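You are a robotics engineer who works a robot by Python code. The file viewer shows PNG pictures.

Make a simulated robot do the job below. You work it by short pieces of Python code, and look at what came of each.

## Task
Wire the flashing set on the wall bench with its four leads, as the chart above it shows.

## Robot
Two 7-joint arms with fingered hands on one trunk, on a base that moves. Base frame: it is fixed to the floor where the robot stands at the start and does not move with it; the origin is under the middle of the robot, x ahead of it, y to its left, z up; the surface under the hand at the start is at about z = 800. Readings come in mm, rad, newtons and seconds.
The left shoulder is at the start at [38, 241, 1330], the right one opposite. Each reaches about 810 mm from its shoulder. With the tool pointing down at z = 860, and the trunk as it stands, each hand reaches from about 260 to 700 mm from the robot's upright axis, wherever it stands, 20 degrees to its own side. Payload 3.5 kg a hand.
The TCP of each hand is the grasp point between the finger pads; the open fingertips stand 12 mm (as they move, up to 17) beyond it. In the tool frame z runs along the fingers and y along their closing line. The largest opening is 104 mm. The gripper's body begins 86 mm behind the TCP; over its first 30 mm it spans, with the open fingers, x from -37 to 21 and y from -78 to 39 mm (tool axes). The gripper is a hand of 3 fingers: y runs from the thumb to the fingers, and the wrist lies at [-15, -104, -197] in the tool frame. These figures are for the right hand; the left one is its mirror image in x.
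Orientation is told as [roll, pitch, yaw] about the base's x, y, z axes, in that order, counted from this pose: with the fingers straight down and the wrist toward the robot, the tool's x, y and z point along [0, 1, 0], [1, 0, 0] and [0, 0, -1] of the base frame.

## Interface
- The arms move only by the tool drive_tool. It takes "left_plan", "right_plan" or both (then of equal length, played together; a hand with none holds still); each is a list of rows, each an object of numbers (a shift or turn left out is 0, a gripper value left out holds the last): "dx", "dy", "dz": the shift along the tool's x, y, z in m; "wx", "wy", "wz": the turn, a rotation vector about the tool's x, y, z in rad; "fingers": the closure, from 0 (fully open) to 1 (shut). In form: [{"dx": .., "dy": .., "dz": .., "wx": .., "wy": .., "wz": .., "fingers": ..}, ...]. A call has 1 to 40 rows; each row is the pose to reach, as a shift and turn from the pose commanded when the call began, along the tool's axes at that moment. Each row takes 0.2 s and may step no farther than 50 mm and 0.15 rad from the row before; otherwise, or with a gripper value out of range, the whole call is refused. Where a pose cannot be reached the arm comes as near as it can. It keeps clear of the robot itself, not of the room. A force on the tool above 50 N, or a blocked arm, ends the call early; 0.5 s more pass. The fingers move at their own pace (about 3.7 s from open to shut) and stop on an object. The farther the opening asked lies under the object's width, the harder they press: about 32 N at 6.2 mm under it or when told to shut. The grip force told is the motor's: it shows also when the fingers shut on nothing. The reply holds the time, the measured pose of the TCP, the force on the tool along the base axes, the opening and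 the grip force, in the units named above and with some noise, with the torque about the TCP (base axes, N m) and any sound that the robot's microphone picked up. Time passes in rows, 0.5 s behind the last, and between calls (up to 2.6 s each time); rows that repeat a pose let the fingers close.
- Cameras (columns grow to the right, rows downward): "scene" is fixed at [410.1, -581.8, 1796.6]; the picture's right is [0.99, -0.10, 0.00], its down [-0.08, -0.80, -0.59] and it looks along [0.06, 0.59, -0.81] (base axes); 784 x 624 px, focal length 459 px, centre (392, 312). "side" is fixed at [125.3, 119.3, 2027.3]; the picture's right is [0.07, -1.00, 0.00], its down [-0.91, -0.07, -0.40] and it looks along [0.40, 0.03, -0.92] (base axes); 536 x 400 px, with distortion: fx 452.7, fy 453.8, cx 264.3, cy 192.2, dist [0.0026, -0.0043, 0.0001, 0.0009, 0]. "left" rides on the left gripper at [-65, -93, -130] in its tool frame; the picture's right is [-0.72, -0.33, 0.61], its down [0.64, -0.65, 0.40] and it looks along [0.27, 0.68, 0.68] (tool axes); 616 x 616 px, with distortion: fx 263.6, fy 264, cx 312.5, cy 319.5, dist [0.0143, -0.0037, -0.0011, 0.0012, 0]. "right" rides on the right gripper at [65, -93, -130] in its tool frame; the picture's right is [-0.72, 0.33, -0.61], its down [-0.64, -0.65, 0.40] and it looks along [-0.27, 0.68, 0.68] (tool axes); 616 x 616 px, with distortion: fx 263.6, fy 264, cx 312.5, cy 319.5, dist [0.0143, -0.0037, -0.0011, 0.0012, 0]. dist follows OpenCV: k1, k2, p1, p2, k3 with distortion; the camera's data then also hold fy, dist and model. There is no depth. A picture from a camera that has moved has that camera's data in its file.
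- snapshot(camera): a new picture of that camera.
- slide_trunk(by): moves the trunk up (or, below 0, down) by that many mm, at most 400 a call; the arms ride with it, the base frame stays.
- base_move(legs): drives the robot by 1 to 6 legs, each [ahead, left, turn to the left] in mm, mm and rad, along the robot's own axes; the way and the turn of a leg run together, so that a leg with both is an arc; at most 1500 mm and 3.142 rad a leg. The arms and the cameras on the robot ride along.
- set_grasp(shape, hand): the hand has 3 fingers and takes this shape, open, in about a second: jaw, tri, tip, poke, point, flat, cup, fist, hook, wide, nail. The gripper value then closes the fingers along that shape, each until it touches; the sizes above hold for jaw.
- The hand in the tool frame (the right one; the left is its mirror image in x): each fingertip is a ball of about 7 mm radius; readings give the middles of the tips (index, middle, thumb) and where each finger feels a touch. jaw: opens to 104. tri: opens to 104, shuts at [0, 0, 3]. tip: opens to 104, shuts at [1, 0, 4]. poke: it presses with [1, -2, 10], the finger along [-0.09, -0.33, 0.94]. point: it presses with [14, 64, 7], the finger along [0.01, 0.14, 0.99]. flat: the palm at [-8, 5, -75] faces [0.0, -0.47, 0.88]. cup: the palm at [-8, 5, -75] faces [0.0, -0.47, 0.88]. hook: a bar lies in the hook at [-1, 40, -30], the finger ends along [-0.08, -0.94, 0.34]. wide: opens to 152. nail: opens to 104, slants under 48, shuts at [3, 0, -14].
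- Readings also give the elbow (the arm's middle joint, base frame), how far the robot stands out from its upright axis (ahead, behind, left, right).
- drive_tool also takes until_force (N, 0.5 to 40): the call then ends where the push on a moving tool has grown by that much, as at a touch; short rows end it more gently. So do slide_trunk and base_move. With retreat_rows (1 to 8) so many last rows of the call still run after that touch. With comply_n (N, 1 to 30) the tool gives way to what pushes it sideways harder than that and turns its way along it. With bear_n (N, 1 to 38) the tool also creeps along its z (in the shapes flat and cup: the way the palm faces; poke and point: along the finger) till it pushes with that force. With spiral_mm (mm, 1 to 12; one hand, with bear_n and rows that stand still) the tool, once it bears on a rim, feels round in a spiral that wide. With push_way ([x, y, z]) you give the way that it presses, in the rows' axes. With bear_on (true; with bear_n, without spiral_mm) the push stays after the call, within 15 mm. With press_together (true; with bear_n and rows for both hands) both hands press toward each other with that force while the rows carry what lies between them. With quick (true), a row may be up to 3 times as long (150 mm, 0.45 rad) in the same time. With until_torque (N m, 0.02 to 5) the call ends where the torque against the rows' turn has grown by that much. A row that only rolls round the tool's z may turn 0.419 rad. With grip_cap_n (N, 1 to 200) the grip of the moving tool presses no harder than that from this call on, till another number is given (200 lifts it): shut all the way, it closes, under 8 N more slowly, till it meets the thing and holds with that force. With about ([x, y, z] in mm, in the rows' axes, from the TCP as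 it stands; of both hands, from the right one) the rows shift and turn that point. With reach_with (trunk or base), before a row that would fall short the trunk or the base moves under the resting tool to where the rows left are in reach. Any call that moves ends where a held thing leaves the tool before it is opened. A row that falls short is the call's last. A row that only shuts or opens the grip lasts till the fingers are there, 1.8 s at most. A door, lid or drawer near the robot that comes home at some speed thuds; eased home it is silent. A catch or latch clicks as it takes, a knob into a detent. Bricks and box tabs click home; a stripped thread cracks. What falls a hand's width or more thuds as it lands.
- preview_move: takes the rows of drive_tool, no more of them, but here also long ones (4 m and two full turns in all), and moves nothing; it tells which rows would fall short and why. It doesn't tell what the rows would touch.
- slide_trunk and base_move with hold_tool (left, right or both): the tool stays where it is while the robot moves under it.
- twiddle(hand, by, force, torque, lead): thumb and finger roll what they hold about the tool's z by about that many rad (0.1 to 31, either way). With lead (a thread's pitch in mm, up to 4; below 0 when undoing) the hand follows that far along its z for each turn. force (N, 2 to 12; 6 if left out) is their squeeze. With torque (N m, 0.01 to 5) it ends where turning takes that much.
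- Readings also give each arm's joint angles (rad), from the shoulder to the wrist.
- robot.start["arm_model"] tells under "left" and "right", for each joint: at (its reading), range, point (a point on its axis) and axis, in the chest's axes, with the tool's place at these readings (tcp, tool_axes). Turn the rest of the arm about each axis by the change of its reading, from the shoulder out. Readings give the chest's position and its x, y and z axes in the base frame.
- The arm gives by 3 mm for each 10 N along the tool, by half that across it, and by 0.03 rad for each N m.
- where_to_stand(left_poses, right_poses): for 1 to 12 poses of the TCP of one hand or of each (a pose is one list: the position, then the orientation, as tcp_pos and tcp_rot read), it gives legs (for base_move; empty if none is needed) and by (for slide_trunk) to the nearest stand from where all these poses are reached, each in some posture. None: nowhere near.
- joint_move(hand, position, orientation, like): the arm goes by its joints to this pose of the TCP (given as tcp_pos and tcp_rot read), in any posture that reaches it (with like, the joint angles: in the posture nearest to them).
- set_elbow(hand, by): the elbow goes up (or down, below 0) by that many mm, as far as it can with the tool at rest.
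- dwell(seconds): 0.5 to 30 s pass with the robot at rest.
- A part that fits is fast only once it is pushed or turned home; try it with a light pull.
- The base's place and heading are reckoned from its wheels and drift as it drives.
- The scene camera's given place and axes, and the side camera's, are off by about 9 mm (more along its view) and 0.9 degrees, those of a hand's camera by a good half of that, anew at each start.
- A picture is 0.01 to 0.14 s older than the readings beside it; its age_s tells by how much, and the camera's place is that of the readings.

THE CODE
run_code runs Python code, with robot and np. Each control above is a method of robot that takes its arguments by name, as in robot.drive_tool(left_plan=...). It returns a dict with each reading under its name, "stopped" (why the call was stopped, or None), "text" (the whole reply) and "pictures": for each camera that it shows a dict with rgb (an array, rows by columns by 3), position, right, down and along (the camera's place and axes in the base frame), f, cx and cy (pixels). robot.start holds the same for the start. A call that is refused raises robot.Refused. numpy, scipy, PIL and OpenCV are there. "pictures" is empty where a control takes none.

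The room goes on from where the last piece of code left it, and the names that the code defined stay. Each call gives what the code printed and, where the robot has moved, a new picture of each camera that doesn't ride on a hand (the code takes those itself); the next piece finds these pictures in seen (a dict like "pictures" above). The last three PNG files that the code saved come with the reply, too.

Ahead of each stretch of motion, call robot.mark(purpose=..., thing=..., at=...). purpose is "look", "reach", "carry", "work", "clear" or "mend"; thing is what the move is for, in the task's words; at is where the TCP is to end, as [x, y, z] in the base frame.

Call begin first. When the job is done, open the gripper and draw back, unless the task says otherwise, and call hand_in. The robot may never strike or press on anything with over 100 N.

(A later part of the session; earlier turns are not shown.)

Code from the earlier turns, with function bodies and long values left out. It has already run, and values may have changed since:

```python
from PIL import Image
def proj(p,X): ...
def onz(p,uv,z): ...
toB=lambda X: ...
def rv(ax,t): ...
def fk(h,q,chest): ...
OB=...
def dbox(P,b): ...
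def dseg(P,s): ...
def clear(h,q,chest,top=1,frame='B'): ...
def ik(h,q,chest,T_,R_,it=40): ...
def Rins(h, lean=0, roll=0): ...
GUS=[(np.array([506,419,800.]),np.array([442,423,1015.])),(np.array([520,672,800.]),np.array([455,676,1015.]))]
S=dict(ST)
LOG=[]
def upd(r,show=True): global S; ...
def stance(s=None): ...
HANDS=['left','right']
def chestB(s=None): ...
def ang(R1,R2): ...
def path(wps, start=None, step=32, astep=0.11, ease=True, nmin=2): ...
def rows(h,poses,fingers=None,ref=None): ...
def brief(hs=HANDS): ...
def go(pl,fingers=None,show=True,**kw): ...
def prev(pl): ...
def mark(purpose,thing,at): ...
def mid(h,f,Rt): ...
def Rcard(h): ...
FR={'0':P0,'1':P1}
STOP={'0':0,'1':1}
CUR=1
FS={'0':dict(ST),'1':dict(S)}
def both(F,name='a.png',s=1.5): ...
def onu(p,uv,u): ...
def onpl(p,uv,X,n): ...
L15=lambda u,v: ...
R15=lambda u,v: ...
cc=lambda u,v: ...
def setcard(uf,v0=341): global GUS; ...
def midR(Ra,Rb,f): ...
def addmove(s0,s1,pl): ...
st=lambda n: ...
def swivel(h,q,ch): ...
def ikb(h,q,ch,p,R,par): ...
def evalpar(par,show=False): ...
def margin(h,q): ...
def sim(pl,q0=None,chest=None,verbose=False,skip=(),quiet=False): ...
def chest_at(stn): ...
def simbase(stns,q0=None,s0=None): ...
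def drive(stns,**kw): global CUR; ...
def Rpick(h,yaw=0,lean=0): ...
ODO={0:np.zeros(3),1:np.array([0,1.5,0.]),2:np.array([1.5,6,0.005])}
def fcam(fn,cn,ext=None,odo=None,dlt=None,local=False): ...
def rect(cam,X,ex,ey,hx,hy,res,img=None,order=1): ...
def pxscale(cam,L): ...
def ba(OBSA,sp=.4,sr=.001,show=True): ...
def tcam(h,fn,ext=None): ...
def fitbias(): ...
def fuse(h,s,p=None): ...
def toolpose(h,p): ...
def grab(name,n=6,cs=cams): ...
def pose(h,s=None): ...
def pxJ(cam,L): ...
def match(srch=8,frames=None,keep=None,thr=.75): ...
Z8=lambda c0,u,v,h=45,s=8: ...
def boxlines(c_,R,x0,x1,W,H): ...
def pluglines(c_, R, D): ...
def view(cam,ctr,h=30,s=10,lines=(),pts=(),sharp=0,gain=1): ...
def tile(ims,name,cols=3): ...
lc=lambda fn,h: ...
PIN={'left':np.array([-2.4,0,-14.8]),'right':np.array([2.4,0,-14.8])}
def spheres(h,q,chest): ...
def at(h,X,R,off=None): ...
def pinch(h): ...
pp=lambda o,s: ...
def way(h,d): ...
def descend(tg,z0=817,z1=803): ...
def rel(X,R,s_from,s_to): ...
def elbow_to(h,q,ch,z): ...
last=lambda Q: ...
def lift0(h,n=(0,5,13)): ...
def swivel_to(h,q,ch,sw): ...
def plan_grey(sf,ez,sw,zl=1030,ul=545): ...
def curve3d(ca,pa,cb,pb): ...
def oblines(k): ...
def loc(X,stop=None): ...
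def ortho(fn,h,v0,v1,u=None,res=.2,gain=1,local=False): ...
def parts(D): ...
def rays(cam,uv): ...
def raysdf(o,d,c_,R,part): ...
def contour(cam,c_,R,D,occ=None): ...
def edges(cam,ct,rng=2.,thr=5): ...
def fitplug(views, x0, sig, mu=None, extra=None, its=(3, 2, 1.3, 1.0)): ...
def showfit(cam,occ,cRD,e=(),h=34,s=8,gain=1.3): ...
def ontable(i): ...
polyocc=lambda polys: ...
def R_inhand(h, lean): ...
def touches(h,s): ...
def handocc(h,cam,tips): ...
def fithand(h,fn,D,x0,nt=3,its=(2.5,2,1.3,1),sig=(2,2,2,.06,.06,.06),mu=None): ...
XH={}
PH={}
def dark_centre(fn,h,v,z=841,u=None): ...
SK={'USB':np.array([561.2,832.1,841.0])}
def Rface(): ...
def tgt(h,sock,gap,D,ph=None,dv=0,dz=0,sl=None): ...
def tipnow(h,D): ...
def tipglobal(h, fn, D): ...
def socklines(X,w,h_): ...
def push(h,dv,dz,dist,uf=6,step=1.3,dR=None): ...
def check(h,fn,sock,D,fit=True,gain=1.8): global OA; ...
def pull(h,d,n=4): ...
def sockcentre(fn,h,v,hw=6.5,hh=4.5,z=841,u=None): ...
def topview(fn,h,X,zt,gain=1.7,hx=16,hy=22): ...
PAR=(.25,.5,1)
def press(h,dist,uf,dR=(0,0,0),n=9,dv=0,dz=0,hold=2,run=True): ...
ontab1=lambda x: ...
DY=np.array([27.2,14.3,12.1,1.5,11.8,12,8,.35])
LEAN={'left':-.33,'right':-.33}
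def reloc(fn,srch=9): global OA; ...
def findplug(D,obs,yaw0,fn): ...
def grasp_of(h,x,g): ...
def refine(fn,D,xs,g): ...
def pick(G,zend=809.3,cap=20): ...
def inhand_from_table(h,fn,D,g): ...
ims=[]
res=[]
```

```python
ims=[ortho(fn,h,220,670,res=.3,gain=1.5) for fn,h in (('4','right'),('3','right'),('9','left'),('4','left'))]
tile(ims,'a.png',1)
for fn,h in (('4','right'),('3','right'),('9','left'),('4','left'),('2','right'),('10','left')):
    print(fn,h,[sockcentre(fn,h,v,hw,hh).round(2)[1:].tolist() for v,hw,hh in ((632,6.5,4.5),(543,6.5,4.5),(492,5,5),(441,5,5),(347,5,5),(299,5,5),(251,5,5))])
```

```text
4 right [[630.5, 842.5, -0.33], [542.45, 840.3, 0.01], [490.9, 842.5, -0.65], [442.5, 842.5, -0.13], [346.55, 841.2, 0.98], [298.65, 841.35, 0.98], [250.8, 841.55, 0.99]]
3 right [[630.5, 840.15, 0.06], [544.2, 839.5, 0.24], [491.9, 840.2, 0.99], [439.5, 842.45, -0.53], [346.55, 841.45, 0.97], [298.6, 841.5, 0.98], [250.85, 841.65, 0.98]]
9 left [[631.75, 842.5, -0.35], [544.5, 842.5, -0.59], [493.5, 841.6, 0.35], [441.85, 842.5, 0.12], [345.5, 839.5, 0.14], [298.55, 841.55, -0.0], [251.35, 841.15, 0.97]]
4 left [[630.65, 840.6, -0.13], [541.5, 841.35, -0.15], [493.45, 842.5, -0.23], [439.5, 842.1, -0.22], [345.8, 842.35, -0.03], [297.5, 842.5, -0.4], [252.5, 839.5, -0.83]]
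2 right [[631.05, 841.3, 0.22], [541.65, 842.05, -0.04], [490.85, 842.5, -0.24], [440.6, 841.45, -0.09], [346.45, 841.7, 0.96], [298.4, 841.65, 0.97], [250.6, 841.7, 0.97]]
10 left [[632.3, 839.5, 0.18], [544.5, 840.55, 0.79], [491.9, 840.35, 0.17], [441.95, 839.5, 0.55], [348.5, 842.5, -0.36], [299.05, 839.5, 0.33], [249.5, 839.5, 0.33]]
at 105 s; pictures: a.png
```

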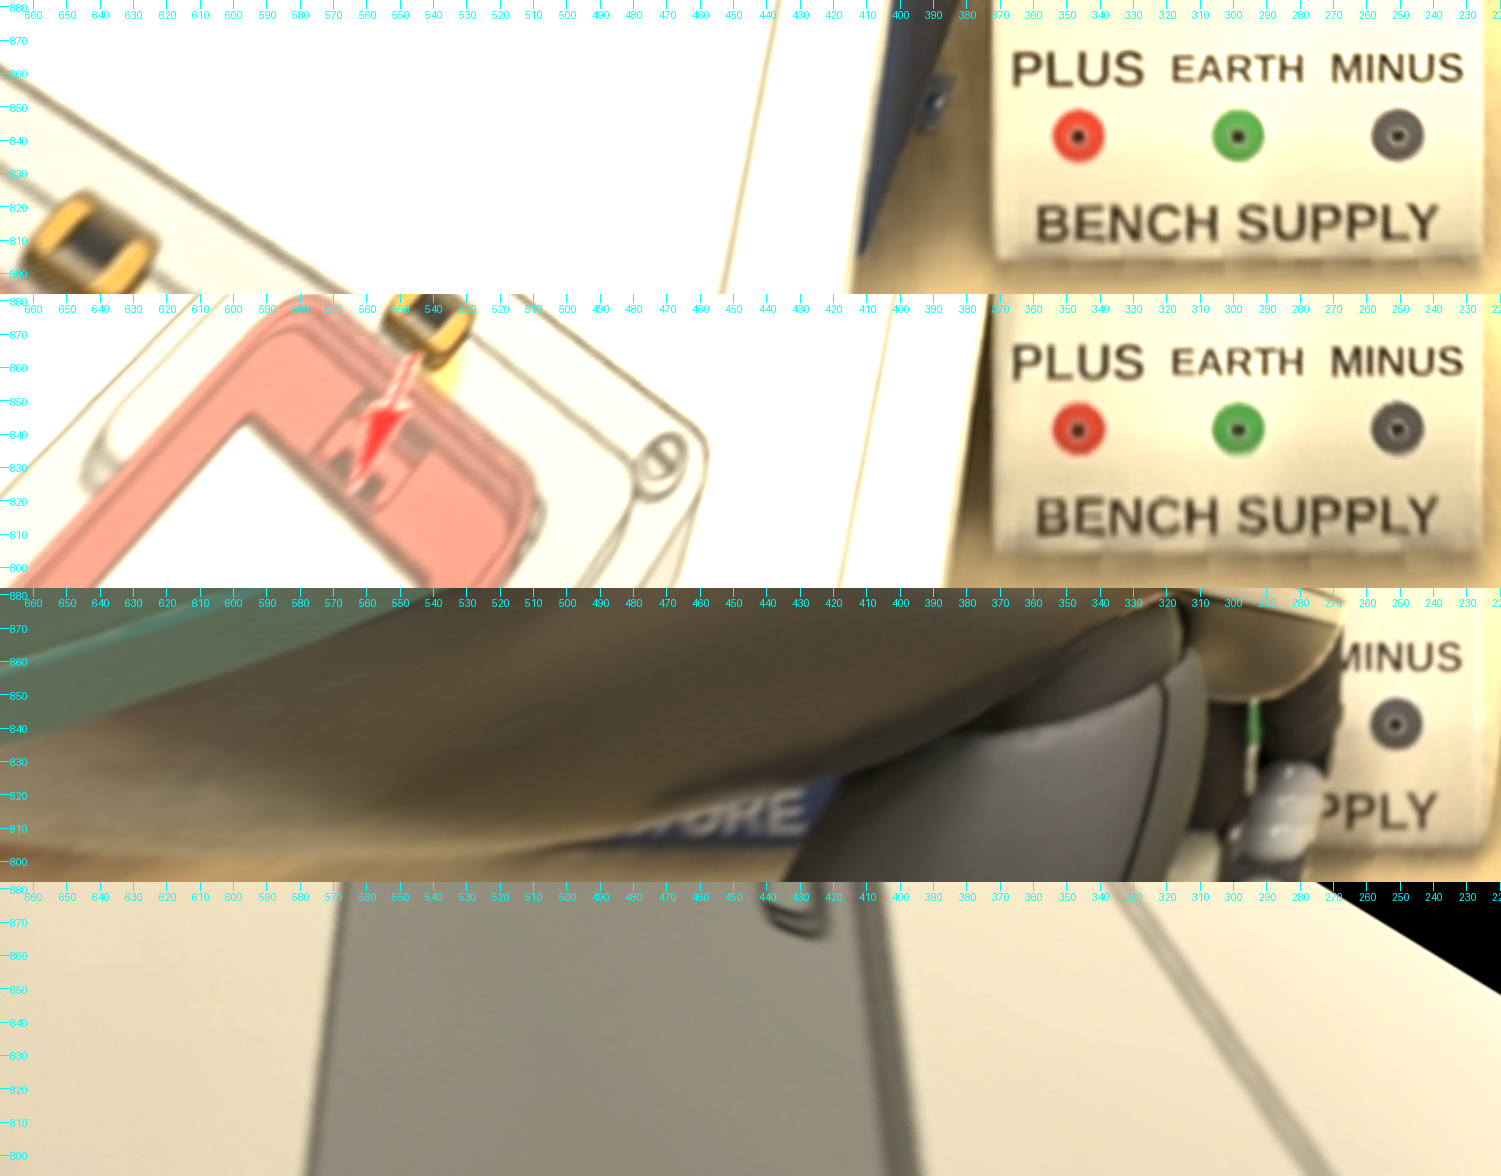

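```python
SK.update({'DATA':np.array([561.5,542.8,841.2]),'FM':np.array([561.6,491.8,841.2]),'FP':np.array([561.7,440.8,841.2]),'SP':np.array([562.2,346.7,840.7]),'SM':np.array([562.3,250.6,840.7])})
def plan_y(sf,ez,vl=668,vr=523,zl=1025,ul=550,via=(80,130,0)):
    car={'left':at('left',[ul,vl,zl],Rins('left',LEAN['left'])),'right':at('right',[ul,vr,zl],Rins('right',LEAN['right']))}
    now={h:rel(*car[h],sf,stance()) for h in HANDS}
    f0={h:[(p+[-.3*(p[2]-pose(h)[0][2]),0,0],R) for p,R in lift0(h,(4,12))] for h in HANDS}
    pl=path({h:[(f0[h][-1][0]*.8+now[h][0]*.2+[-12,0,35],midR(f0[h][-1][1],now[h][1],.2)),now[h]] for h in HANDS},start=last(f0),step=25,astep=.1)
    pl={h:f0[h]+pl[h] for h in HANDS};q=last(sim(pl))
    for h in HANDS:
        if ez[h]: q[h]=elbow_to(h,q[h],chestB(),ez[h])
        print('elbow',fk(h,q[h],chestB())[2][3],q[h],margin(h,q[h]),swivel(h,q[h],chestB()))
    simbase([via,sf],q)
    ch=chest_at(sf);RL=Rins('left',LEAN['left']);RR_=Rins('right',LEAN['right'])
    p2=path({'left':[at('left',[555,650,945],RL),at('left',[523,632,844],RL),at('left',[540,632,844],RL)],'right':[at('right',[555,505,950],RR_)]+[at('right',[548,497,905],RR_)]*2},start=car);q=last(sim(p2,q,ch))
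    p3=path({'left':[at('left',[535,634,868],RL),at('left',[555,670,945],RL),at('left',[555,690,1025],RL)]},start=last(p2));q.update(last(sim(p3,q,ch)))
    p4=path({'right':[at('right',[523,543,844],RR_),at('right',[540,543,844],RR_)]},start=last(p2));sim(p4,q,ch)
    return pl
pl=plan_y([88,560,0],{'left':1320,'right':1320})
```

```text
left 21 rows, unreached 0 margin (0.48, 2, 0) dq 0.15 end q [ 0.71  0.6  -0.75  1.81  1.15 -1.2  -0.89] elbow [ 288.  317. 1137.] [(6.2, 'table', 'ttip', 0), (17.8, 'wall', 'fing', 0), (74.5, 'card', 'fore', 17), (93.8, 'psu', 'mid', 0)]
right 21 rows, unreached 0 margin (0.46, 3, 19) dq 0.17 end q [ 1.7   0.49 -2.11  1.75  1.4  -0.36 -0.31] elbow [ 386. -437. 1338.] [(6.4, 'table', 'ttip', 0), (26.1, 'wall', 'fing', 0), (305.3, 'psu', 'fing', 20), (418.9, 'card', 'fing', 20)]
arm-arm 46
elbow [ 349.67  349.57 1318.3 ] [ 1.62  0.75 -2.    1.81  1.58 -0.45 -0.69] (0.57, 3) 106.57119586859942
elbow [ 382.11 -445.53 1319.79] [ 1.63  0.52 -2.    1.75  1.38 -0.44 -0.35] (0.56, 3) 107.42106930467098
base path {'left': (np.float64(-46.5), 'lwall', 'elbow', 1, np.float64(1.0)), 'right': (np.float64(50.5), 'card', 'cam', 1, np.float64(0.83))}
left 9 rows, unreached 0 margin (0.38, 3, 8) dq 0.35 end q [ 1.29  0.42 -2.18  1.36  1.65 -0.08 -0.84] elbow [ 389.  900. 1222.] [(-42.3, 'lwall', 'elbow', 0), (6.5, 'red', 'mid', 8), (12.4, 'card', 'fore', 6), (25.0, 'blue', 'fing', 8)]
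right 9 rows, unreached 0 margin (0.49, 3, 4) dq 0.05 end q [ 1.38  0.48 -2.07  1.52  1.34 -0.24 -0.52] elbow [ 391.  198. 1249.] [(16.9, 'card', 'cam', 2), (23.1, 'blue', 'ttip', 7), (46.2, 'pcb', 'ttip', 7), (50.2, 'gus', 'cam', 7)]
arm-arm 46
left 9 rows, unreached 0 margin (0.34, 3, 0) dq 0.28 end q [ 1.67  0.78 -2.06  1.79  1.73 -0.42 -0.84] elbow [ 358.  992. 1327.] [(-54.8, 'lwall', 'elbow', 8), (9.3, 'red', 'mid', 0), (24.0, 'card', 'cam', 4), (27.5, 'blue', 'fing', 0)]
arm-arm 48
right 6 rows, unreached 0 margin (0.47, 3, 5) dq 0.14 end q [ 1.23  0.29 -2.09  1.29  1.23 -0.17 -0.41] elbow [ 393.  254. 1204.] [(-0.5, 'gus', 'cam', 3), (2.3, 'card', 'fore', 3), (6.6, 'blue', 'mid', 5), (29.4, 'red', 'fing', 5)]
arm-arm 144
at 105 s; pictures: none, as the robot has not moved
```

```python
def evalseq(h,q,ch,ps):
    w={};mm=9
    for p,R in ps:
        q,ok=ikb(h,q,ch,p,R,PAR);mm=min(mm,margin(h,q)[0] if ok else -1)
        for d,k,n in clear(h,q,ch,14):
            if k in('card','lwall') : w[k]=min(w.get(k,(1e9,)),(float(d),n))
    return w,mm,q
RL=Rins('left',-.33);RR_=Rins('right',-.33)
car={'left':at('left',[550,636,1025],RL),'right':at('right',[550,496,1025],RR_)}
sq={'left':path({'left':[at('left',[555,634,945],RL),at('left',[524,632,844],RL),at('left',[540,632,844],RL),at('left',[535,634,868],RL),at('left',[555,636,945],RL),at('left',[555,640,1010],RL)]},start=car)['left'],
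    'right':path({'right':[at('right',[555,496,945],RR_),at('right',[548,497,905],RR_),at('right',[526,543,844],RR_),at('right',[540,543,844],RR_)]},start=car)['right']}
qs={'left':np.array([1.62,.75,-2,1.81,1.58,-.45,-.69]),'right':np.array([1.63,.52,-2,1.75,1.38,-.44,-.35])}
for sf in ([88,560,0],[88,520,0],[88,480,0],[88,440,0],[70,520,0],[70,480,0],[85,480,.1],[85,440,.1],[85,520,-.1],[85,560,-.1]):
    ch=chest_at(sf);print(sf)
    for h in HANDS:
        q0_,ok=ik(h,qs[h],ch,*car[h])
        for sw in (95,108,118):
            q=swivel_to(h,q0_,ch,sw);w,mm,qe=evalseq(h,q,ch,sq[h]);print('   ',h,sw,fk(h,q,ch)[2][3].round(),w,mm)
```

```text
[88, 560, 0]
    left 95 [ 369.  971. 1282.] {'lwall': (-31.0, 'elbow'), 'card': (10.0, 'fore')} 0.69
    left 108 [ 380.  961. 1320.] {'lwall': (-20.7, 'elbow'), 'card': (12.5, 'fore')} 0.43
    left 118 [ 388.  946. 1352.] {'lwall': (-18.1, 'elbow'), 'card': (13.0, 'fore')} 0.37
    right 95 [ 377.  156. 1280.] {'card': (-3.0, 'fore'), 'lwall': (402.6, 'fing')} 0.69
    right 108 [ 388.  168. 1322.] {'card': (7.4, 'fore'), 'lwall': (402.6, 'fing')} 0.48
    right 118 [ 395.  183. 1353.] {'card': (8.7, 'fore'), 'lwall': (402.6, 'fing')} 0.39
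[88, 520, 0]
    left 95 [ 348.  957. 1281.] {'lwall': (-17.1, 'elbow'), 'card': (4.8, 'fore')} 0.73
    left 108 [ 361.  948. 1322.] {'lwall': (-7.6, 'elbow'), 'card': (9.3, 'fore')} 0.47
    left 118 [ 371.  933. 1353.] {'lwall': (-5.6, 'elbow'), 'card': (10.2, 'fore')} 0.36
    right 95 [ 394.  148. 1281.] {'card': (-0.0, 'fore'), 'lwall': (402.6, 'fing')} 0.62
    right 108 [ 403.  159. 1318.] {'card': (8.5, 'fore'), 'lwall': (402.6, 'fing')} 0.49
    right 118 [ 409.  175. 1350.] {'card': (10.7, 'fore'), 'lwall': (402.6, 'fing')} 0.41
[88, 480, 0]
    left 95 [ 326.  939. 1281.] {'lwall': (0.9, 'elbow'), 'card': (-2.3, 'fore')} 0.73
    left 108 [ 340.  931. 1321.] {'lwall': (8.6, 'elbow'), 'card': (1.8, 'fore')} 0.55
    left 118 [ 351.  918. 1353.] {'lwall': (12.9, 'elbow'), 'card': (3.4, 'fore')} 0.34
    right 95 [ 408.  142. 1282.] {'card': (2.1, 'fore'), 'lwall': (402.6, 'fing')} 0.5
    right 108 [ 415.  153. 1317.] {'card': (10.2, 'fore'), 'lwall': (402.6, 'fing')} 0.45
    right 118 [ 419.  168. 1347.] {'card': (12.2, 'fore'), 'lwall': (402.6, 'fing')} 0.4
[88, 440, 0]
    left 95 [ 305.  917. 1282.] {'lwall': (23.0, 'elbow'), 'card': (-10.2, 'fore')} 0.75
    left 108 [ 318.  911. 1320.] {'lwall': (29.0, 'elbow'), 'card': (-5.8, 'fore')} 0.56
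    left 118 [ 331.  899. 1352.] {'lwall': (34.4, 'elbow'), 'card': (-3.5, 'fore')} 0.33
    right 95 [ 417.  138. 1280.] {'card': (1.7, 'fore'), 'lwall': (402.6, 'fing')} 0.36
    right 108 [ 423.  150. 1316.] {'card': (10.0, 'fore'), 'lwall': (402.6, 'fing')} 0.32
    right 118 [ 425.  164. 1344.] {'card': (11.3, 'fore'), 'lwall': (402.6, 'fing')} 0.31
[70, 520, 0]
    left 95 [ 337.  949. 1280.] {'lwall': (-8.7, 'elbow'), 'card': (-0.0, 'fore')} 0.79
    left 108 [ 349.  940. 1320.] {'lwall': (-0.2, 'elbow'), 'card': (3.5, 'fore')} 0.56
    left 118 [ 358.  926. 1350.] {'lwall': (5.2, 'elbow'), 'card': (5.0, 'fore')} 0.38
    right 95 [ 379.  155. 1279.] {'card': (-4.8, 'fore'), 'lwall': (402.6, 'fing')} 0.59
    right 108 [ 388.  166. 1318.] {'card': (6.8, 'fore'), 'lwall': (402.6, 'fing')} 0.45
    right 118 [ 393.  181. 1348.] {'card': (8.8, 'fore'), 'lwall': (402.6, 'fing')} 0.4
[70, 480, 0]
    left 95 [ 317.  930. 1281.] {'lwall': (9.6, 'elbow'), 'card': (-6.8, 'fore')} 0.81
    left 108 [ 329.  923. 1318.] {'lwall': (16.8, 'elbow'), 'card': (-3.3, 'fore')} 0.57
    left 118 [ 340.  910. 1350.] {'lwall': (23.1, 'elbow'), 'card': (-1.2, 'fore')} 0.36
    right 95 [ 392.  149. 1281.] {'card': (-3.6, 'fore'), 'lwall': (402.6, 'fing')} 0.47
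    right 108 [ 399.  159. 1315.] {'card': (6.1, 'fore'), 'lwall': (402.6, 'fing')} 0.43
    right 118 [ 402.  174. 1344.] {'card': (7.6, 'fore'), 'lwall': (402.6, 'fing')} 0.42
[85, 480, 0.1]
    left 95 [ 314.  927. 1280.] {'lwall': (12.8, 'elbow'), 'card': (-9.3, 'fore')} 0.82
    left 108 [ 326.  920. 1318.] {'lwall': (19.9, 'elbow'), 'card': (-5.8, 'fore')} 0.58
    left 118 [ 336.  907. 1348.] {'lwall': (26.9, 'elbow'), 'card': (-3.5, 'fore')} 0.39
    right 95 [ 425.  136. 1282.] {'card': (8.4, 'fore'), 'lwall': (402.6, 'fing')} 0.64
    right 108 [ 434.  148. 1321.] {'card': (15.6, 'fore'), 'lwall': (402.6, 'fing')} 0.53
    right 118 [ 438.  165. 1352.] {'card': (17.1, 'cam'), 'lwall': (402.6, 'fing')} 0.4
[85, 440, 0.1]
    left 95 [ 295.  905. 1280.] {'lwall': (34.7, 'elbow'), 'card': (-16.6, 'fore')} 0.86
    left 108 [ 307.  899. 1317.] {'lwall': (40.4, 'elbow'), 'card': (-12.6, 'fore')} 0.59
    left 118 [ 318.  888. 1348.] {'card': (-9.6, 'fore'), 'lwall': (47.6, 'elbow')} 0.38
    right 95 [ 436.  132. 1281.] {'card': (9.7, 'fore'), 'lwall': (402.6, 'fing')} 0.5
    right 108 [ 443.  145. 1319.] {'card': (16.7, 'fore'), 'lwall': (402.6, 'fing')} 0.47
    right 118 [ 445.  161. 1349.] {'card': (17.1, 'cam'), 'lwall': (402.6, 'fing')} 0.42
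[85, 520, -0.1]
    left 95 [ 357.  964. 1281.] {'lwall': (-23.9, 'elbow'), 'card': (9.2, 'fore')} 0.63
    left 108 [ 372.  954. 1323.] {'lwall': (-13.8, 'elbow'), 'card': (12.4, 'fore')} 0.42
    left 118 [ 383.  940. 1355.] {'lwall': (-12.5, 'elbow'), 'card': (12.8, 'fore')} 0.33
    right 95 [ 372.  159. 1279.] {'card': (-9.1, 'fore'), 'lwall': (402.6, 'fing')} 0.49
    right 108 [ 381.  169. 1316.] {'card': (2.2, 'fore'), 'lwall': (402.6, 'fing')} 0.45
    right 118 [ 386.  184. 1345.] {'card': (4.4, 'fore'), 'lwall': (402.6, 'fing')} 0.42
[85, 560, -0.1]
    left 95 [ 381.  977. 1282.] {'lwall': (-37.7, 'elbow'), 'card': (13.2, 'fore')} 0.65
    left 108 [ 394.  965. 1326.] {'lwall': (-25.3, 'elbow'), 'card': (15.3, 'fore')} 0.45
    left 118 [ 403.  950. 1356.] {'lwall': (-22.6, 'elbow'), 'card': (15.6, 'fore')} 0.35
    right 95 [ 357.  168. 1280.] {'card': (-10.9, 'fore'), 'lwall': (402.6, 'fing')} 0.6
    right 108 [ 368.  179. 1319.] {'card': (2.1, 'fore'), 'lwall': (402.6, 'fing')} 0.48
    right 118 [ 374.  192. 1346.] {'card': (5.2, 'fore'), 'lwall': (402.6, 'fing')} 0.39
at 105 s; pictures: none, as the robot has not moved
```

```python
print(robot.where_to_stand(left_poses=[[400,250,2050,0,-2.6,0]]))
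print(robot.where_to_stand(left_poses=[[300,250,2150,0,-2.6,0]]))
print([k for k in S])
for s in LOG:
    if 15<s['time']<22 or 63<s['time']<95:
        try:
            ch=chestB(s)
        except Exception as e: print(e);break
        print(round(s['time'],1),s['stopped'] and s['stopped'][:30],[(h,fk(h,s[h+'_joint angles'],ch)[2][3].round().tolist(),[(float(d),k,n) for d,k,n in clear(h,s[h+'_joint angles'],ch,14) if k in('card','lwall') and d<60]) for h in HANDS])
```

```text
{'stopped': None, 'text': 'legs: []\nby: 200.0', 'legs': [], 'by': 200.0, 'pictures': {}}
{'stopped': None, 'text': 'legs: []\nby: 200.0', 'legs': [], 'by': 200.0, 'pictures': {}}
['stopped', 'text', 'time', 'left_tcp_pos', 'left_tcp_rot', 'left_contact_force', 'left_ft_torque', 'left_width', 'left_gripper_force', 'left_shape', 'left_fingertips', 'left_joint angles', 'left_elbow', 'right_tcp_pos', 'right_tcp_rot', 'right_contact_force', 'right_ft_torque', 'right_width', 'right_gripper_force', 'right_shape', 'right_fingertips', 'right_joint angles', 'right_elbow', 'trunk travel left (down, up)', 'robot x, y, heading', 'stands out', 'chest position', 'chest axes', 'pictures', 'arm_model', "left joints allow a turn about the tool's z of", "right joints allow a turn about the tool's z of", 'left_mean force', 'left_touch', 'right_mean force', 'right_touch', 'the left forearm leant on something, up to 20 N', 'stops so far', 'stopped in row 11 (left hand)', 'stopped in row 15 (left hand)', 'stopped in row 9 (right hand)', 'stopped in row 12 (left hand)', 'heard', 'stopped in row 12 (right hand)']
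17.8 stopped in row 11 (left hand): [('left', [83.0, 938.0, 1096.0], [(-0.6, 'lwall', 'elbow'), (45.4, 'card', 'dip')]), ('right', [100.0, 116.0, 1082.0], [(49.3, 'card', 'dip')])]
21.5 None [('left', [25.0, 455.0, 1096.0], [(34.4, 'card', 'fing')]), ('right', [37.0, -366.0, 1081.0], [])]
63.6 None [('left', [259.0, 904.0, 1091.0], [(33.5, 'lwall', 'elbow')]), ('right', [458.0, 297.0, 1319.0], [])]
66.0 None [('left', [212.0, 921.0, 1069.0], [(16.4, 'lwall', 'elbow')]), ('right', [453.0, 366.0, 1252.0], [(34.5, 'card', 'cam')])]
67.7 None [('left', [226.0, 916.0, 1074.0], [(20.0, 'lwall', 'wrist')]), ('right', [446.0, 379.0, 1231.0], [(42.3, 'card', 'cam')])]
70.6 stopped in row 12 (left hand): [('left', [236.0, 914.0, 1079.0], [(19.2, 'lwall', 'wrist')]), ('right', [446.0, 378.0, 1231.0], [(41.8, 'card', 'cam')])]
73.2 None [('left', [246.0, 911.0, 1086.0], [(20.4, 'lwall', 'wrist')]), ('right', [446.0, 378.0, 1232.0], [(41.3, 'card', 'cam')])]
74.4 None [('left', [245.0, 912.0, 1083.0], [(20.2, 'lwall', 'wrist')]), ('right', [447.0, 378.0, 1230.0], [(42.7, 'card', 'cam')])]
75.9 None [('left', [241.0, 913.0, 1081.0], [(19.4, 'lwall', 'wrist')]), ('right', [447.0, 378.0, 1230.0], [(43.0, 'card', 'cam')])]
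80.5 None [('left', [275.0, 917.0, 1107.0], [(20.2, 'lwall', 'elbow')]), ('right', [421.0, 428.0, 1191.0], [(40.3, 'card', 'fore')])]
83.7 stopped in row 12 (right hand) [('left', [275.0, 917.0, 1107.0], [(19.7, 'lwall', 'elbow')]), ('right', [420.0, 426.0, 1189.0], [(39.5, 'card', 'fore')])]
86.0 None [('left', [273.0, 917.0, 1108.0], [(19.7, 'lwall', 'elbow')]), ('right', [416.0, 423.0, 1185.0], [(35.1, 'card', 'fore')])]
87.4 None [('left', [273.0, 916.0, 1107.0], [(20.8, 'lwall', 'elbow')]), ('right', [415.0, 423.0, 1183.0], [(34.8, 'card', 'fore')])]
89.2 None [('left', [275.0, 918.0, 1107.0], [(18.9, 'lwall', 'elbow')]), ('right', [418.0, 418.0, 1182.0], [(33.4, 'card', 'fore')])]
94.7 None [('left', [274.0, 917.0, 1107.0], [(20.2, 'lwall', 'elbow')]), ('right', [418.0, 203.0, 1275.0], [])]
at 105 s; pictures: scene, side
```

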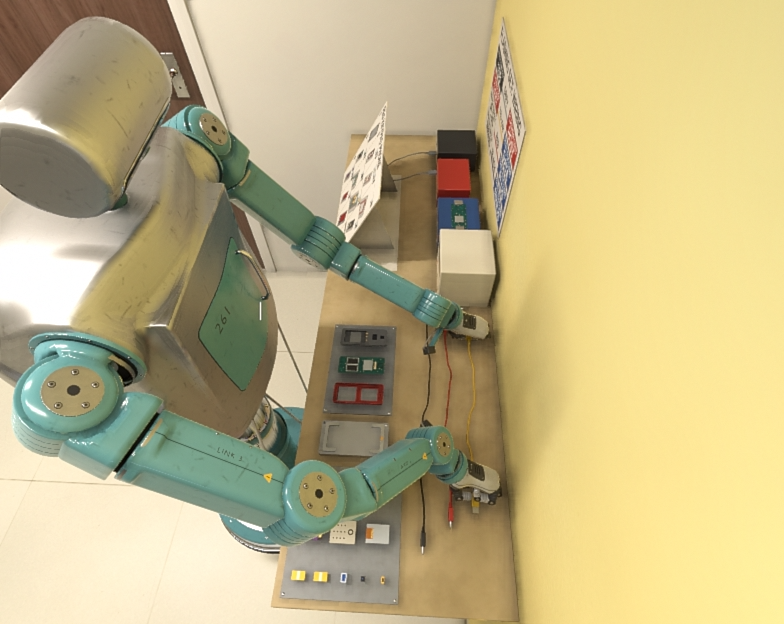

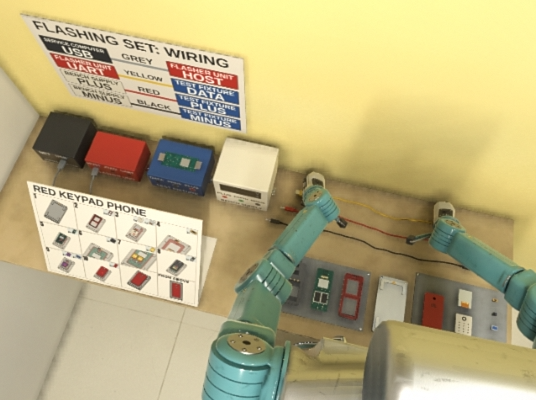

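```python
print(S['trunk travel left (down, up)'],S['chest axes'],S['stands out'],chestB()[0])
for dz in (-60,0,40,70):
  for sf in ([88,560,0],[88,520,0],[88,480,0],[100,480,0]):
    ch=chest_at(sf);ch=(ch[0]+[0,0,dz],ch[1]);print(sf,dz)
    for h in HANDS:
        q0_,ok=ik(h,qs[h],ch,*car[h])
        for sw in (114,):
            q=swivel_to(h,q0_,ch,sw);w,mm,qe=evalseq(h,q,ch,sq[h]);print('   ',h,sw,fk(h,q,ch)[2][3].round(),{k:v for k,v in w.items() if v[0]<200},mm)
```

```text
[-425.0, 329.0] [[0.9853, -0.1638, -0.0492], [0.164, 0.9865, 0.0], [0.0485, -0.0081, 0.9988]] [621.0, 240.0, 317.0, 362.0] [  89.18  -76.16 1331.  ]
[88, 560, 0] -60
    left 114 [ 376.  960. 1318.] {'lwall': (-26.2, 'elbow'), 'card': (15.8, 'fore')} 0.41
    right 114 [ 384.  168. 1318.] {'card': (9.8, 'fore')} 0.43
[88, 520, 0] -60
    left 114 [ 357.  947. 1317.] {'lwall': (-15.4, 'elbow'), 'card': (12.3, 'fore')} 0.37
    right 114 [ 400.  159. 1317.] {'card': (12.7, 'fore')} 0.45
[88, 480, 0] -60
    left 114 [ 336.  930. 1318.] {'lwall': (0.8, 'elbow'), 'card': (7.7, 'fore')} 0.39
    right 114 [ 412.  153. 1314.] {'card': (15.1, 'fore')} 0.46
[100, 480, 0] -60
    left 114 [ 343.  935. 1319.] {'lwall': (-4.5, 'elbow'), 'card': (9.9, 'fore')} 0.36
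    right 114 [ 423.  149. 1314.] {'card': (17.1, 'cam')} 0.48
[88, 560, 0] 0
    left 114 [ 385.  952. 1339.] {'lwall': (-18.5, 'elbow'), 'card': (12.9, 'fore')} 0.39
    right 114 [ 393.  176. 1340.] {'card': (8.3, 'fore')} 0.45
[88, 520, 0] 0
    left 114 [ 367.  940. 1341.] {'lwall': (-5.8, 'elbow'), 'card': (9.9, 'fore')} 0.43
    right 114 [ 407.  168. 1339.] {'card': (10.2, 'fore')} 0.45
[88, 480, 0] 0
    left 114 [ 347.  924. 1341.] {'lwall': (11.9, 'elbow'), 'card': (2.9, 'fore')} 0.42
    right 114 [ 418.  162. 1336.] {'card': (11.8, 'fore')} 0.41
[100, 480, 0] 0
    left 114 [ 354.  929. 1342.] {'lwall': (5.4, 'elbow'), 'card': (6.4, 'fore')} 0.41
    right 114 [ 429.  159. 1337.] {'card': (14.5, 'fore')} 0.46
[88, 560, 0] 40
    left 114 [ 389.  945. 1353.] {'lwall': (-9.4, 'elbow'), 'card': (10.0, 'fore')} 0.42
    right 114 [ 396.  184. 1354.] {'card': (10.7, 'fore')} 0.44
[88, 520, 0] 40
    left 114 [ 371.  933. 1353.] {'lwall': (3.8, 'elbow'), 'card': (3.4, 'fore')} 0.45
    right 114 [ 409.  175. 1351.] {'card': (11.1, 'fore')} 0.07
[88, 480, 0] 40
    left 114 [ 352.  918. 1354.] {'lwall': (20.3, 'elbow'), 'card': (-3.1, 'fore')} 0.45
    right 114 [ 419.  170. 1350.] {'card': (9.6, 'fore')} 0.37
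[100, 480, 0] 40
    left 114 [ 359.  923. 1356.] {'lwall': (14.6, 'elbow'), 'card': (0.1, 'fore')} 0.43
    right 114 [ 431.  167. 1352.] {'card': (13.6, 'fore')} 0.27
[88, 560, 0] 70
    left 114 [ 391.  938. 1363.] {'lwall': (0.9, 'elbow'), 'card': (2.4, 'fore')} 0.42
    right 114 [ 397.  190. 1363.] {'card': (1.8, 'fore')} 0.43
[88, 520, 0] 70
    left 114 [ 374.  927. 1364.] {'lwall': (11.7, 'elbow'), 'card': (-3.2, 'fore')} 0.45
    right 114 [ 409.  182. 1361.] {'card': (2.7, 'fore')} 0.35
[88, 480, 0] 70
    left 114 [ 355.  912. 1364.] {'lwall': (27.2, 'elbow'), 'card': (-8.4, 'fore')} 0.47
    right 114 [ 419.  177. 1360.] {'card': (12.8, 'fore')} 0.02
[100, 480, 0] 70
    left 114 [ 362.  917. 1364.] {'lwall': (21.7, 'elbow'), 'card': (-5.6, 'fore')} 0.47
    right 114 [ 430.  174. 1362.] {'card': (15.3, 'fore')} 0.02
at 105 s; pictures: none, as the robot has not moved
```

```python
car={'left':at('left',[555,545,1020],RL),'right':at('right',[555,403,1020],RR_)}
sq={'left':path({'left':[at('left',[557,590,950],RL),at('left',[545,620,890],RL),at('left',[525,632,844],RL),at('left',[540,632,844],RL),at('left',[536,634,868],RL),at('left',[545,645,905],RL)]},start=car)['left'],
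    'right':path({'right':[at('right',[557,450,950],RR_),at('right',[548,492,905],RR_),at('right',[526,543,844],RR_),at('right',[540,543,844],RR_)]},start=car)['right']}
for sf in ([88,560,0],[88,540,0],[88,520,0],[88,500,0],[88,560,.08],[88,540,.08],[88,520,.08],[88,580,.15],[88,560,.15]):
    ch=chest_at(sf);print(sf)
    for h in HANDS:
        q0_,ok=ik(h,qs[h],ch,*car[h])
        for sw in (106,116):
            q=swivel_to(h,q0_,ch,sw);w,mm,qe=evalseq(h,q,ch,sq[h]);print('   ',h,sw,fk(h,q,ch)[2][3].round(),fk(h,qe,ch)[2][3].round(),{k:v for k,v in w.items() if v[0]<200},mm)
```

```text
[88, 560, 0]
    left 106 [ 414.  886. 1311.] [ 386.  934. 1258.] {'card': (16.0, 'fore'), 'lwall': (2.7, 'elbow')} 0.18
    left 116 [ 418.  873. 1339.] [ 385.  934. 1258.] {'card': (16.7, 'fore'), 'lwall': (2.5, 'elbow')} 0.19
    right 106 [ 344.  108. 1315.] [ 394.  255. 1206.] {'card': (8.3, 'fore')} 0.46
    right 116 [ 353.  119. 1342.] [ 396.  258. 1210.] {'card': (9.7, 'fore')} 0.27
[88, 540, 0]
    left 106 [ 409.  882. 1314.] [ 379.  928. 1260.] {'card': (14.9, 'fore'), 'lwall': (9.4, 'elbow')} 0.39
    left 116 [ 413.  870. 1339.] [ 383.  923. 1267.] {'card': (15.7, 'fore'), 'lwall': (13.7, 'elbow')} 0.32
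    right 106 [ 354.   99. 1315.] [ 394.  249. 1200.] {'card': (7.9, 'fore')} 0.49
    right 116 [ 363.  111. 1343.] [ 398.  253. 1206.] {'card': (10.2, 'fore')} 0.35
[88, 520, 0]
    left 106 [ 402.  879. 1314.] [ 368.  923. 1257.] {'card': (12.4, 'fore'), 'lwall': (14.2, 'elbow')} 0.43
    left 116 [ 408.  866. 1341.] [ 369.  922. 1258.] {'card': (13.0, 'fore'), 'lwall': (14.6, 'elbow')} 0.42
    right 106 [ 364.   92. 1314.] [ 394.  245. 1196.] {'card': (7.5, 'fore')} 0.51
    right 116 [ 373.  103. 1342.] [ 398.  249. 1202.] {'card': (10.2, 'fore')} 0.39
[88, 500, 0]
    left 106 [ 394.  875. 1314.] [ 352.  920. 1247.] {'card': (8.7, 'fore'), 'lwall': (17.3, 'elbow')} 0.53
    left 116 [ 401.  863. 1341.] [ 355.  918. 1250.] {'card': (9.5, 'fore'), 'lwall': (18.5, 'elbow')} 0.43
    right 106 [ 374.   85. 1315.] [ 394.  242. 1193.] {'card': (7.7, 'fore')} 0.51
    right 116 [ 382.   97. 1341.] [ 397.  246. 1199.] {'card': (10.4, 'fore')} 0.41
[88, 560, 0.08]
    left 106 [ 398.  879. 1310.] [ 367.  930. 1248.] {'card': (11.4, 'fore'), 'lwall': (6.7, 'elbow')} 0.46
    left 116 [ 401.  867. 1335.] [ 368.  929. 1251.] {'card': (12.2, 'fore'), 'lwall': (8.1, 'elbow')} 0.43
    right 106 [ 353.  101. 1317.] [ 400.  238. 1192.] {'card': (8.1, 'fore')} 0.49
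    right 116 [ 363.  112. 1344.] [ 403.  240. 1196.] {'card': (10.1, 'fore')} 0.35
[88, 540, 0.08]
    left 106 [ 393.  876. 1311.] [ 355.  927. 1242.] {'card': (8.8, 'fore'), 'lwall': (9.7, 'elbow')} 0.54
    left 116 [ 397.  864. 1336.] [ 358.  925. 1247.] {'card': (10.0, 'fore'), 'lwall': (11.8, 'elbow')} 0.46
    right 106 [ 364.   93. 1317.] [ 402.  233. 1187.] {'card': (8.5, 'fore')} 0.52
    right 116 [ 374.  104. 1345.] [ 405.  236. 1192.] {'card': (10.6, 'fore')} 0.36
[88, 520, 0.08]
    left 106 [ 387.  872. 1312.] [ 344.  922. 1237.] {'card': (5.4, 'fore'), 'lwall': (15.1, 'elbow')} 0.57
    left 116 [ 392.  860. 1338.] [ 348.  920. 1243.] {'card': (6.6, 'fore'), 'lwall': (17.2, 'elbow')} 0.45
    right 106 [ 375.   85. 1316.] [ 404.  230. 1184.] {'card': (9.2, 'fore')} 0.54
    right 116 [ 385.   97. 1345.] [ 408.  233. 1189.] {'card': (11.5, 'fore')} 0.38
[88, 580, 0.15]
    left 106 [ 386.  874. 1307.] [ 354.  932. 1234.] {'card': (7.8, 'fore'), 'lwall': (4.6, 'elbow')} 0.53
    left 116 [ 389.  864. 1329.] [ 358.  929. 1242.] {'card': (9.0, 'fore'), 'lwall': (7.8, 'elbow')} 0.47
    right 106 [ 348.  107. 1318.] [ 405.  234. 1190.] {'card': (9.1, 'fore')} 0.48
    right 116 [ 359.  117. 1346.] [ 407.  236. 1193.] {'card': (10.7, 'fore')} 0.29
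[88, 560, 0.15]
    left 106 [ 383.  872. 1308.] [ 346.  928. 1231.] {'card': (5.3, 'fore'), 'lwall': (9.1, 'elbow')} 0.58
    left 116 [ 386.  860. 1332.] [ 350.  925. 1239.] {'card': (6.7, 'fore'), 'lwall': (12.2, 'elbow')} 0.47
    right 106 [ 360.   97. 1318.] [ 408.  229. 1185.] {'card': (10.1, 'fore')} 0.5
    right 116 [ 372.  108. 1347.] [ 411.  231. 1188.] {'card': (11.8, 'fore')} 0.31
at 105 s; pictures: none, as the robot has not moved
```

```python
def glob(P):
    o=ODO.get(CUR,ODO[max(ODO)]);c0=np.array([500,200,0.]);return (np.array(P,float)-c0)@rv([0,0,1],o[2]).T+c0+[o[0],o[1],0]
def clear(h,q,chest,top=1,frame='B'):
    N,P,r_=spheres(h,q,chest)
    if frame=='W': P=toB(P)
    P=glob(P);out=[]
    for k,bx in OB.items():
        d=dbox(P,bx)-r_;i=d.argmin();out.append((round(float(d[i]),1),k,N[i]))
    for g in GUS:
        d=dseg(P,g)-r_;i=d.argmin();out.append((round(float(d[i]),1),'gus',N[i]))
    out.sort();return out[0] if top==1 else out[:top]
def atg(h,X,R): return at(h,loc(X),rv([0,0,1],-ODO[CUR][2])@R)      # pinch pose given in the global bench frame
def stg(s): return np.r_[loc([s[0],s[1],0])[:2],s[2]-ODO[CUR][2]]
def stance_g(): s=stance();return np.r_[glob([s[0],s[1],0])[:2],s[2]+ODO[CUR][2]]
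def plan_lift(car,sf,back=.3,up=35):
    now={h:rel(*car[h],sf,stance()) for h in HANDS}
    f0={h:[(p+[-back*(p[2]-pose(h)[0][2]),0,0],R) for p,R in lift0(h,(4,12))] for h in HANDS}
    pl=path({h:[(f0[h][-1][0]*.8+now[h][0]*.2+[-40*back,0,up],midR(f0[h][-1][1],now[h][1],.2)),now[h]] for h in HANDS},start=last(f0),step=25,astep=.1)
    pl={h:f0[h]+pl[h] for h in HANDS}
    rear=lambda h,p,R:p+R@(PH[h][0]-PH[h][1][:,0]*40)
    print('span',[int(np.linalg.norm(rear('left',*a_)-rear('right',*b_))) for a_,b_ in zip(pl['left'],pl['right'])])
    return pl
print(stance_g())
SF=np.array([86,505,0.])
pl=plan_lift(car,SF);q=last(sim(pl));prev(pl)
```

```text
[ 80.63 -77.02   0.02]
span [347, 347, 343, 332, 319, 306, 293, 280, 268, 255, 244, 232, 220, 209, 198, 187, 176, 164, 153, 145, 142]
left 21 rows, unreached 0 margin (0.48, 2, 0) dq 0.15 end q [ 0.76  0.41 -0.82  1.72  1.01 -1.22 -0.81] elbow [ 311.  264. 1126.] [(6.2, 'table', 'ttip', 0), (14.3, 'wall', 'fing', 0), (79.4, 'card', 'elbow', 20), (83.5, 'psu', 'mid', 0)]
right 21 rows, unreached 0 margin (0.37, 3, 18) dq 0.27 end q [ 1.71  0.65 -2.14  1.76  1.68 -0.34 -0.7 ] elbow [ 362. -482. 1337.] [(6.4, 'table', 'ttip', 0), (13.3, 'wall', 'fing', 0), (357.2, 'psu', 'fing', 20), (478.9, 'card', 'fing', 20)]
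arm-arm 43
every row is in reach
left fingertips at the last pose, as now bent (base frame): [[527.0, -131.0, 1017.0], [528.0, -115.0, 1059.0], [531.0, -105.0, 1019.0]]
right fingertips at the last pose, as now bent (base frame): [[508.0, -249.0, 1017.0], [504.0, -263.0, 1060.0], [503.0, -273.0, 1019.0]]
at 105 s; pictures: scene, side
```

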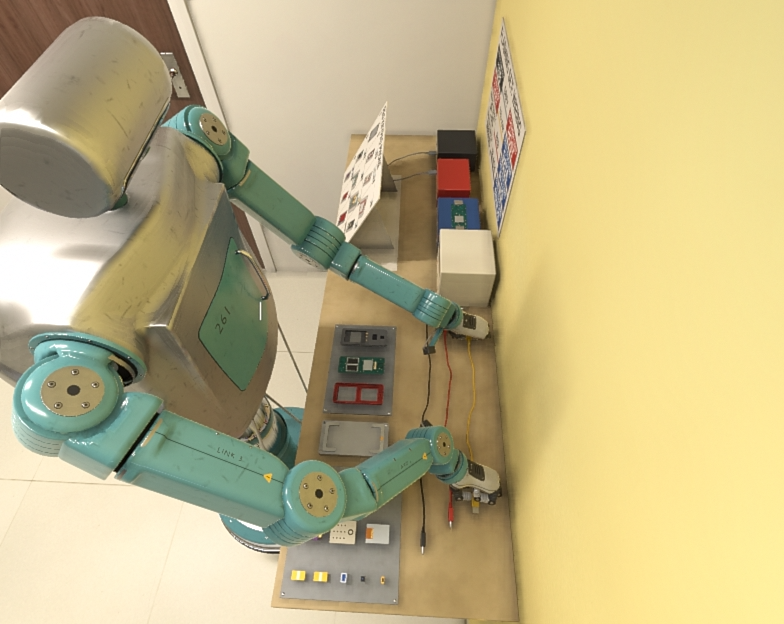

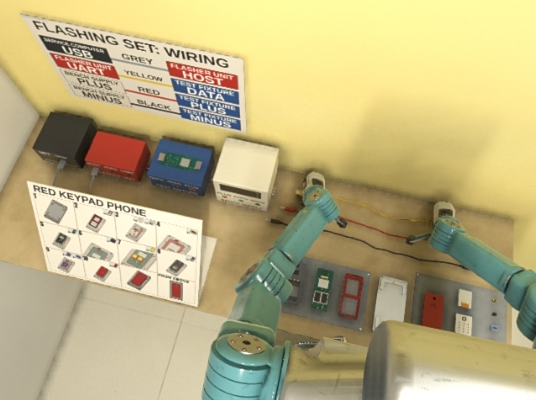

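```python
mark('carry','yellow lead',pl['left'][-1][0])
go(pl)
F=grab('35',6);both(F)
print(stance(),chestB()[0])
```

```text
t 109.6 stopped None stance [ 72.47 -73.09  -0.  ] chest z 1330.6
  | left_touch: [[0.0, 6.1, -9.4], -, [0.0, -8.4, -10.0]]
  | right_touch: [[0.4, 6.0, -9.7], -, [1.0, -8.7, -10.2]]
  | left joints allow a turn about the tool's z of: [2.793, -1.571]
  | right joints allow a turn about the tool's z of: [0.0, -2.967]
  | stops so far: 1
left pos [ 548.13  -33.56 1005.55] rpy [0.328, -0.001, -1.576] F [ 0.02 -0.1   0.  ] M [-0.01 -0.   -0.01] w 8.9 grip 19.6
   q [ 0.76  0.41 -0.83  1.72  1.02 -1.21 -0.81] elbow [ 311.  266. 1126.] tips [[-3.0, 10.9, -12.0], [8.7, -3.3, -58.0], [-2.3, -14.0, -15.3]]
right pos [ 548.65 -175.66 1006.33] rpy [-0.329, 0.006, 1.56] F [-0.26  0.36  0.1 ] M [-0.01 -0.01 -0.02] w 9.2 grip 9.0
   q [ 1.73  0.64 -2.16  1.76  1.67 -0.33 -0.67] elbow [ 365. -477. 1341.] tips [[3.0, 10.7, -14.0], [-8.3, -1.1, -58.1], [2.4, -14.1, -14.6]]
[ 72.47 -73.09  -0.  ] [  88.9   -76.31 1330.6 ]
at 110 s; pictures: scene, side, a.png
```

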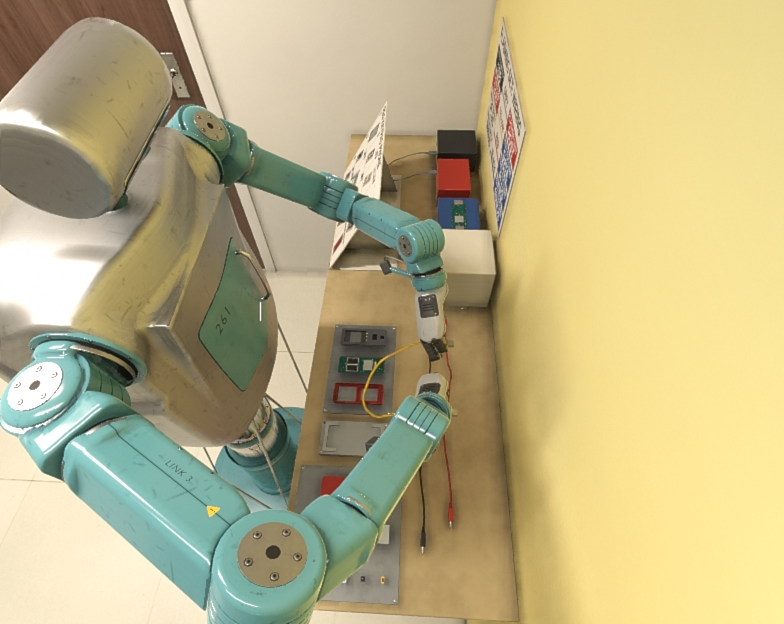

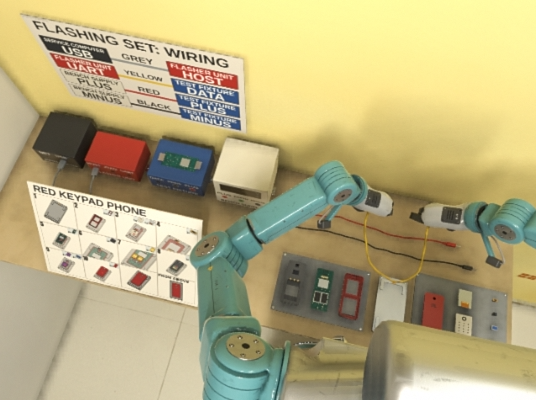

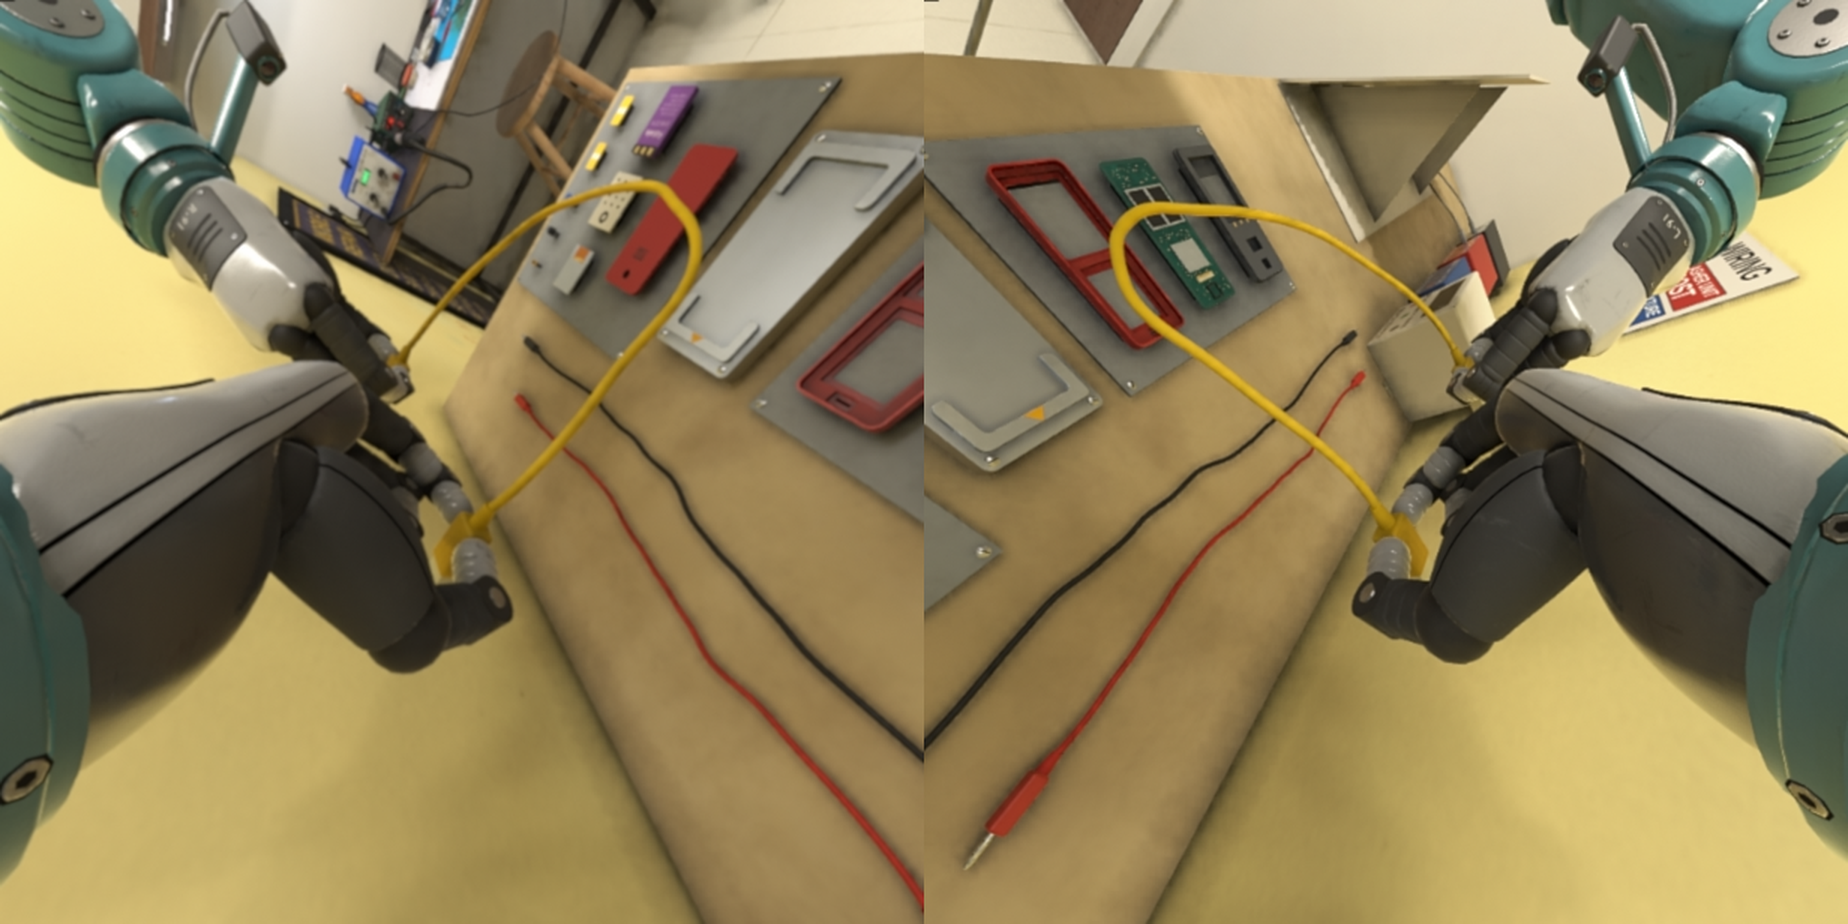

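```python
reloc('35')
for h,f,pts in (('left',L15,[(640,68),(900,53)]),('right',R15,[(940,56),(1270,79)])):
    print(h,[onz(lc('35',h),f(*p),801).round(1) for p in pts])
for h,f,pts in (('left',L15,[(450,420),(700,915)]),('right',R15,[(1340,580),(1150,915)])):
    print(h,[onz(lc('35',h),f(*p),801).round(1) for p in pts])
q={h:np.array(S[h+'_joint angles']) for h in HANDS}
q['left']=elbow_to('left',q['left'],chestB(),1330);print(q['left'],margin('left',q['left']))
simbase([stg(SF)],q);print(stg(SF))
mark('carry','yellow lead',car['left'][0])
upd(robot.set_elbow(hand='left',by=205),False);brief()
```

```text
odo [ 2.97  8.15 16.56] {'left': 3, 'right': 2}
left [array([ 240.9, -459.7,  801. ]), array([ 244.5, -194.2,  801. ])]
right [array([247.7, -36.3, 801. ]), array([253.3, 323.3, 801. ])]
left [array([ 692.4, -441.3,  801. ]), array([701.7, 116.1, 801. ])]
right [array([711.2, -68.9, 801. ]), array([ 694.6, -335. ,  801. ])]
[ 1.67  0.51 -2.09  1.72  1.48 -0.37 -0.43] (0.48, 3)
base path {'left': (46.7, 'card', 'cam', 0, np.float64(0.46)), 'right': (62.6, 'card', 'cam', 0, np.float64(1.0))}
[ 88.   503.71  -0.02]
t 111.7 stopped None stance [ 72.47 -73.09  -0.  ] chest z 1331.1
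  | left_touch: [[0.2, 5.6, -9.1], -, [-0.3, -9.1, -9.9]]
  | right_touch: [[0.8, 6.5, -9.9], -, [0.6, -9.1, -11.0]]
  | stops so far: 1
left pos [ 548.78  -33.45 1005.72] rpy [0.328, -0.002, -1.574] F [ 0.74 -0.79 -0.1 ] M [-0.01  0.02  0.  ] w 8.9 grip 20.3
   q [ 1.67  0.51 -2.08  1.72  1.48 -0.37 -0.43] elbow [ 385.  290. 1328.] tips [[-2.7, 11.8, -13.6], [8.7, -3.3, -58.0], [-2.3, -14.0, -15.3]]
right pos [ 548.65 -174.97 1006.11] rpy [-0.328, 0.006, 1.559] F [ 0.53  0.49 -0.1 ] M [-0.    0.01 -0.01] w 9.2 grip 8.9
   q [ 1.72  0.64 -2.16  1.76  1.67 -0.33 -0.67] elbow [ 365. -477. 1341.] tips [[3.0, 10.7, -14.0], [-8.3, -1.1, -58.1], [2.4, -14.1, -14.6]]
at 112 s; pictures: scene, side
```

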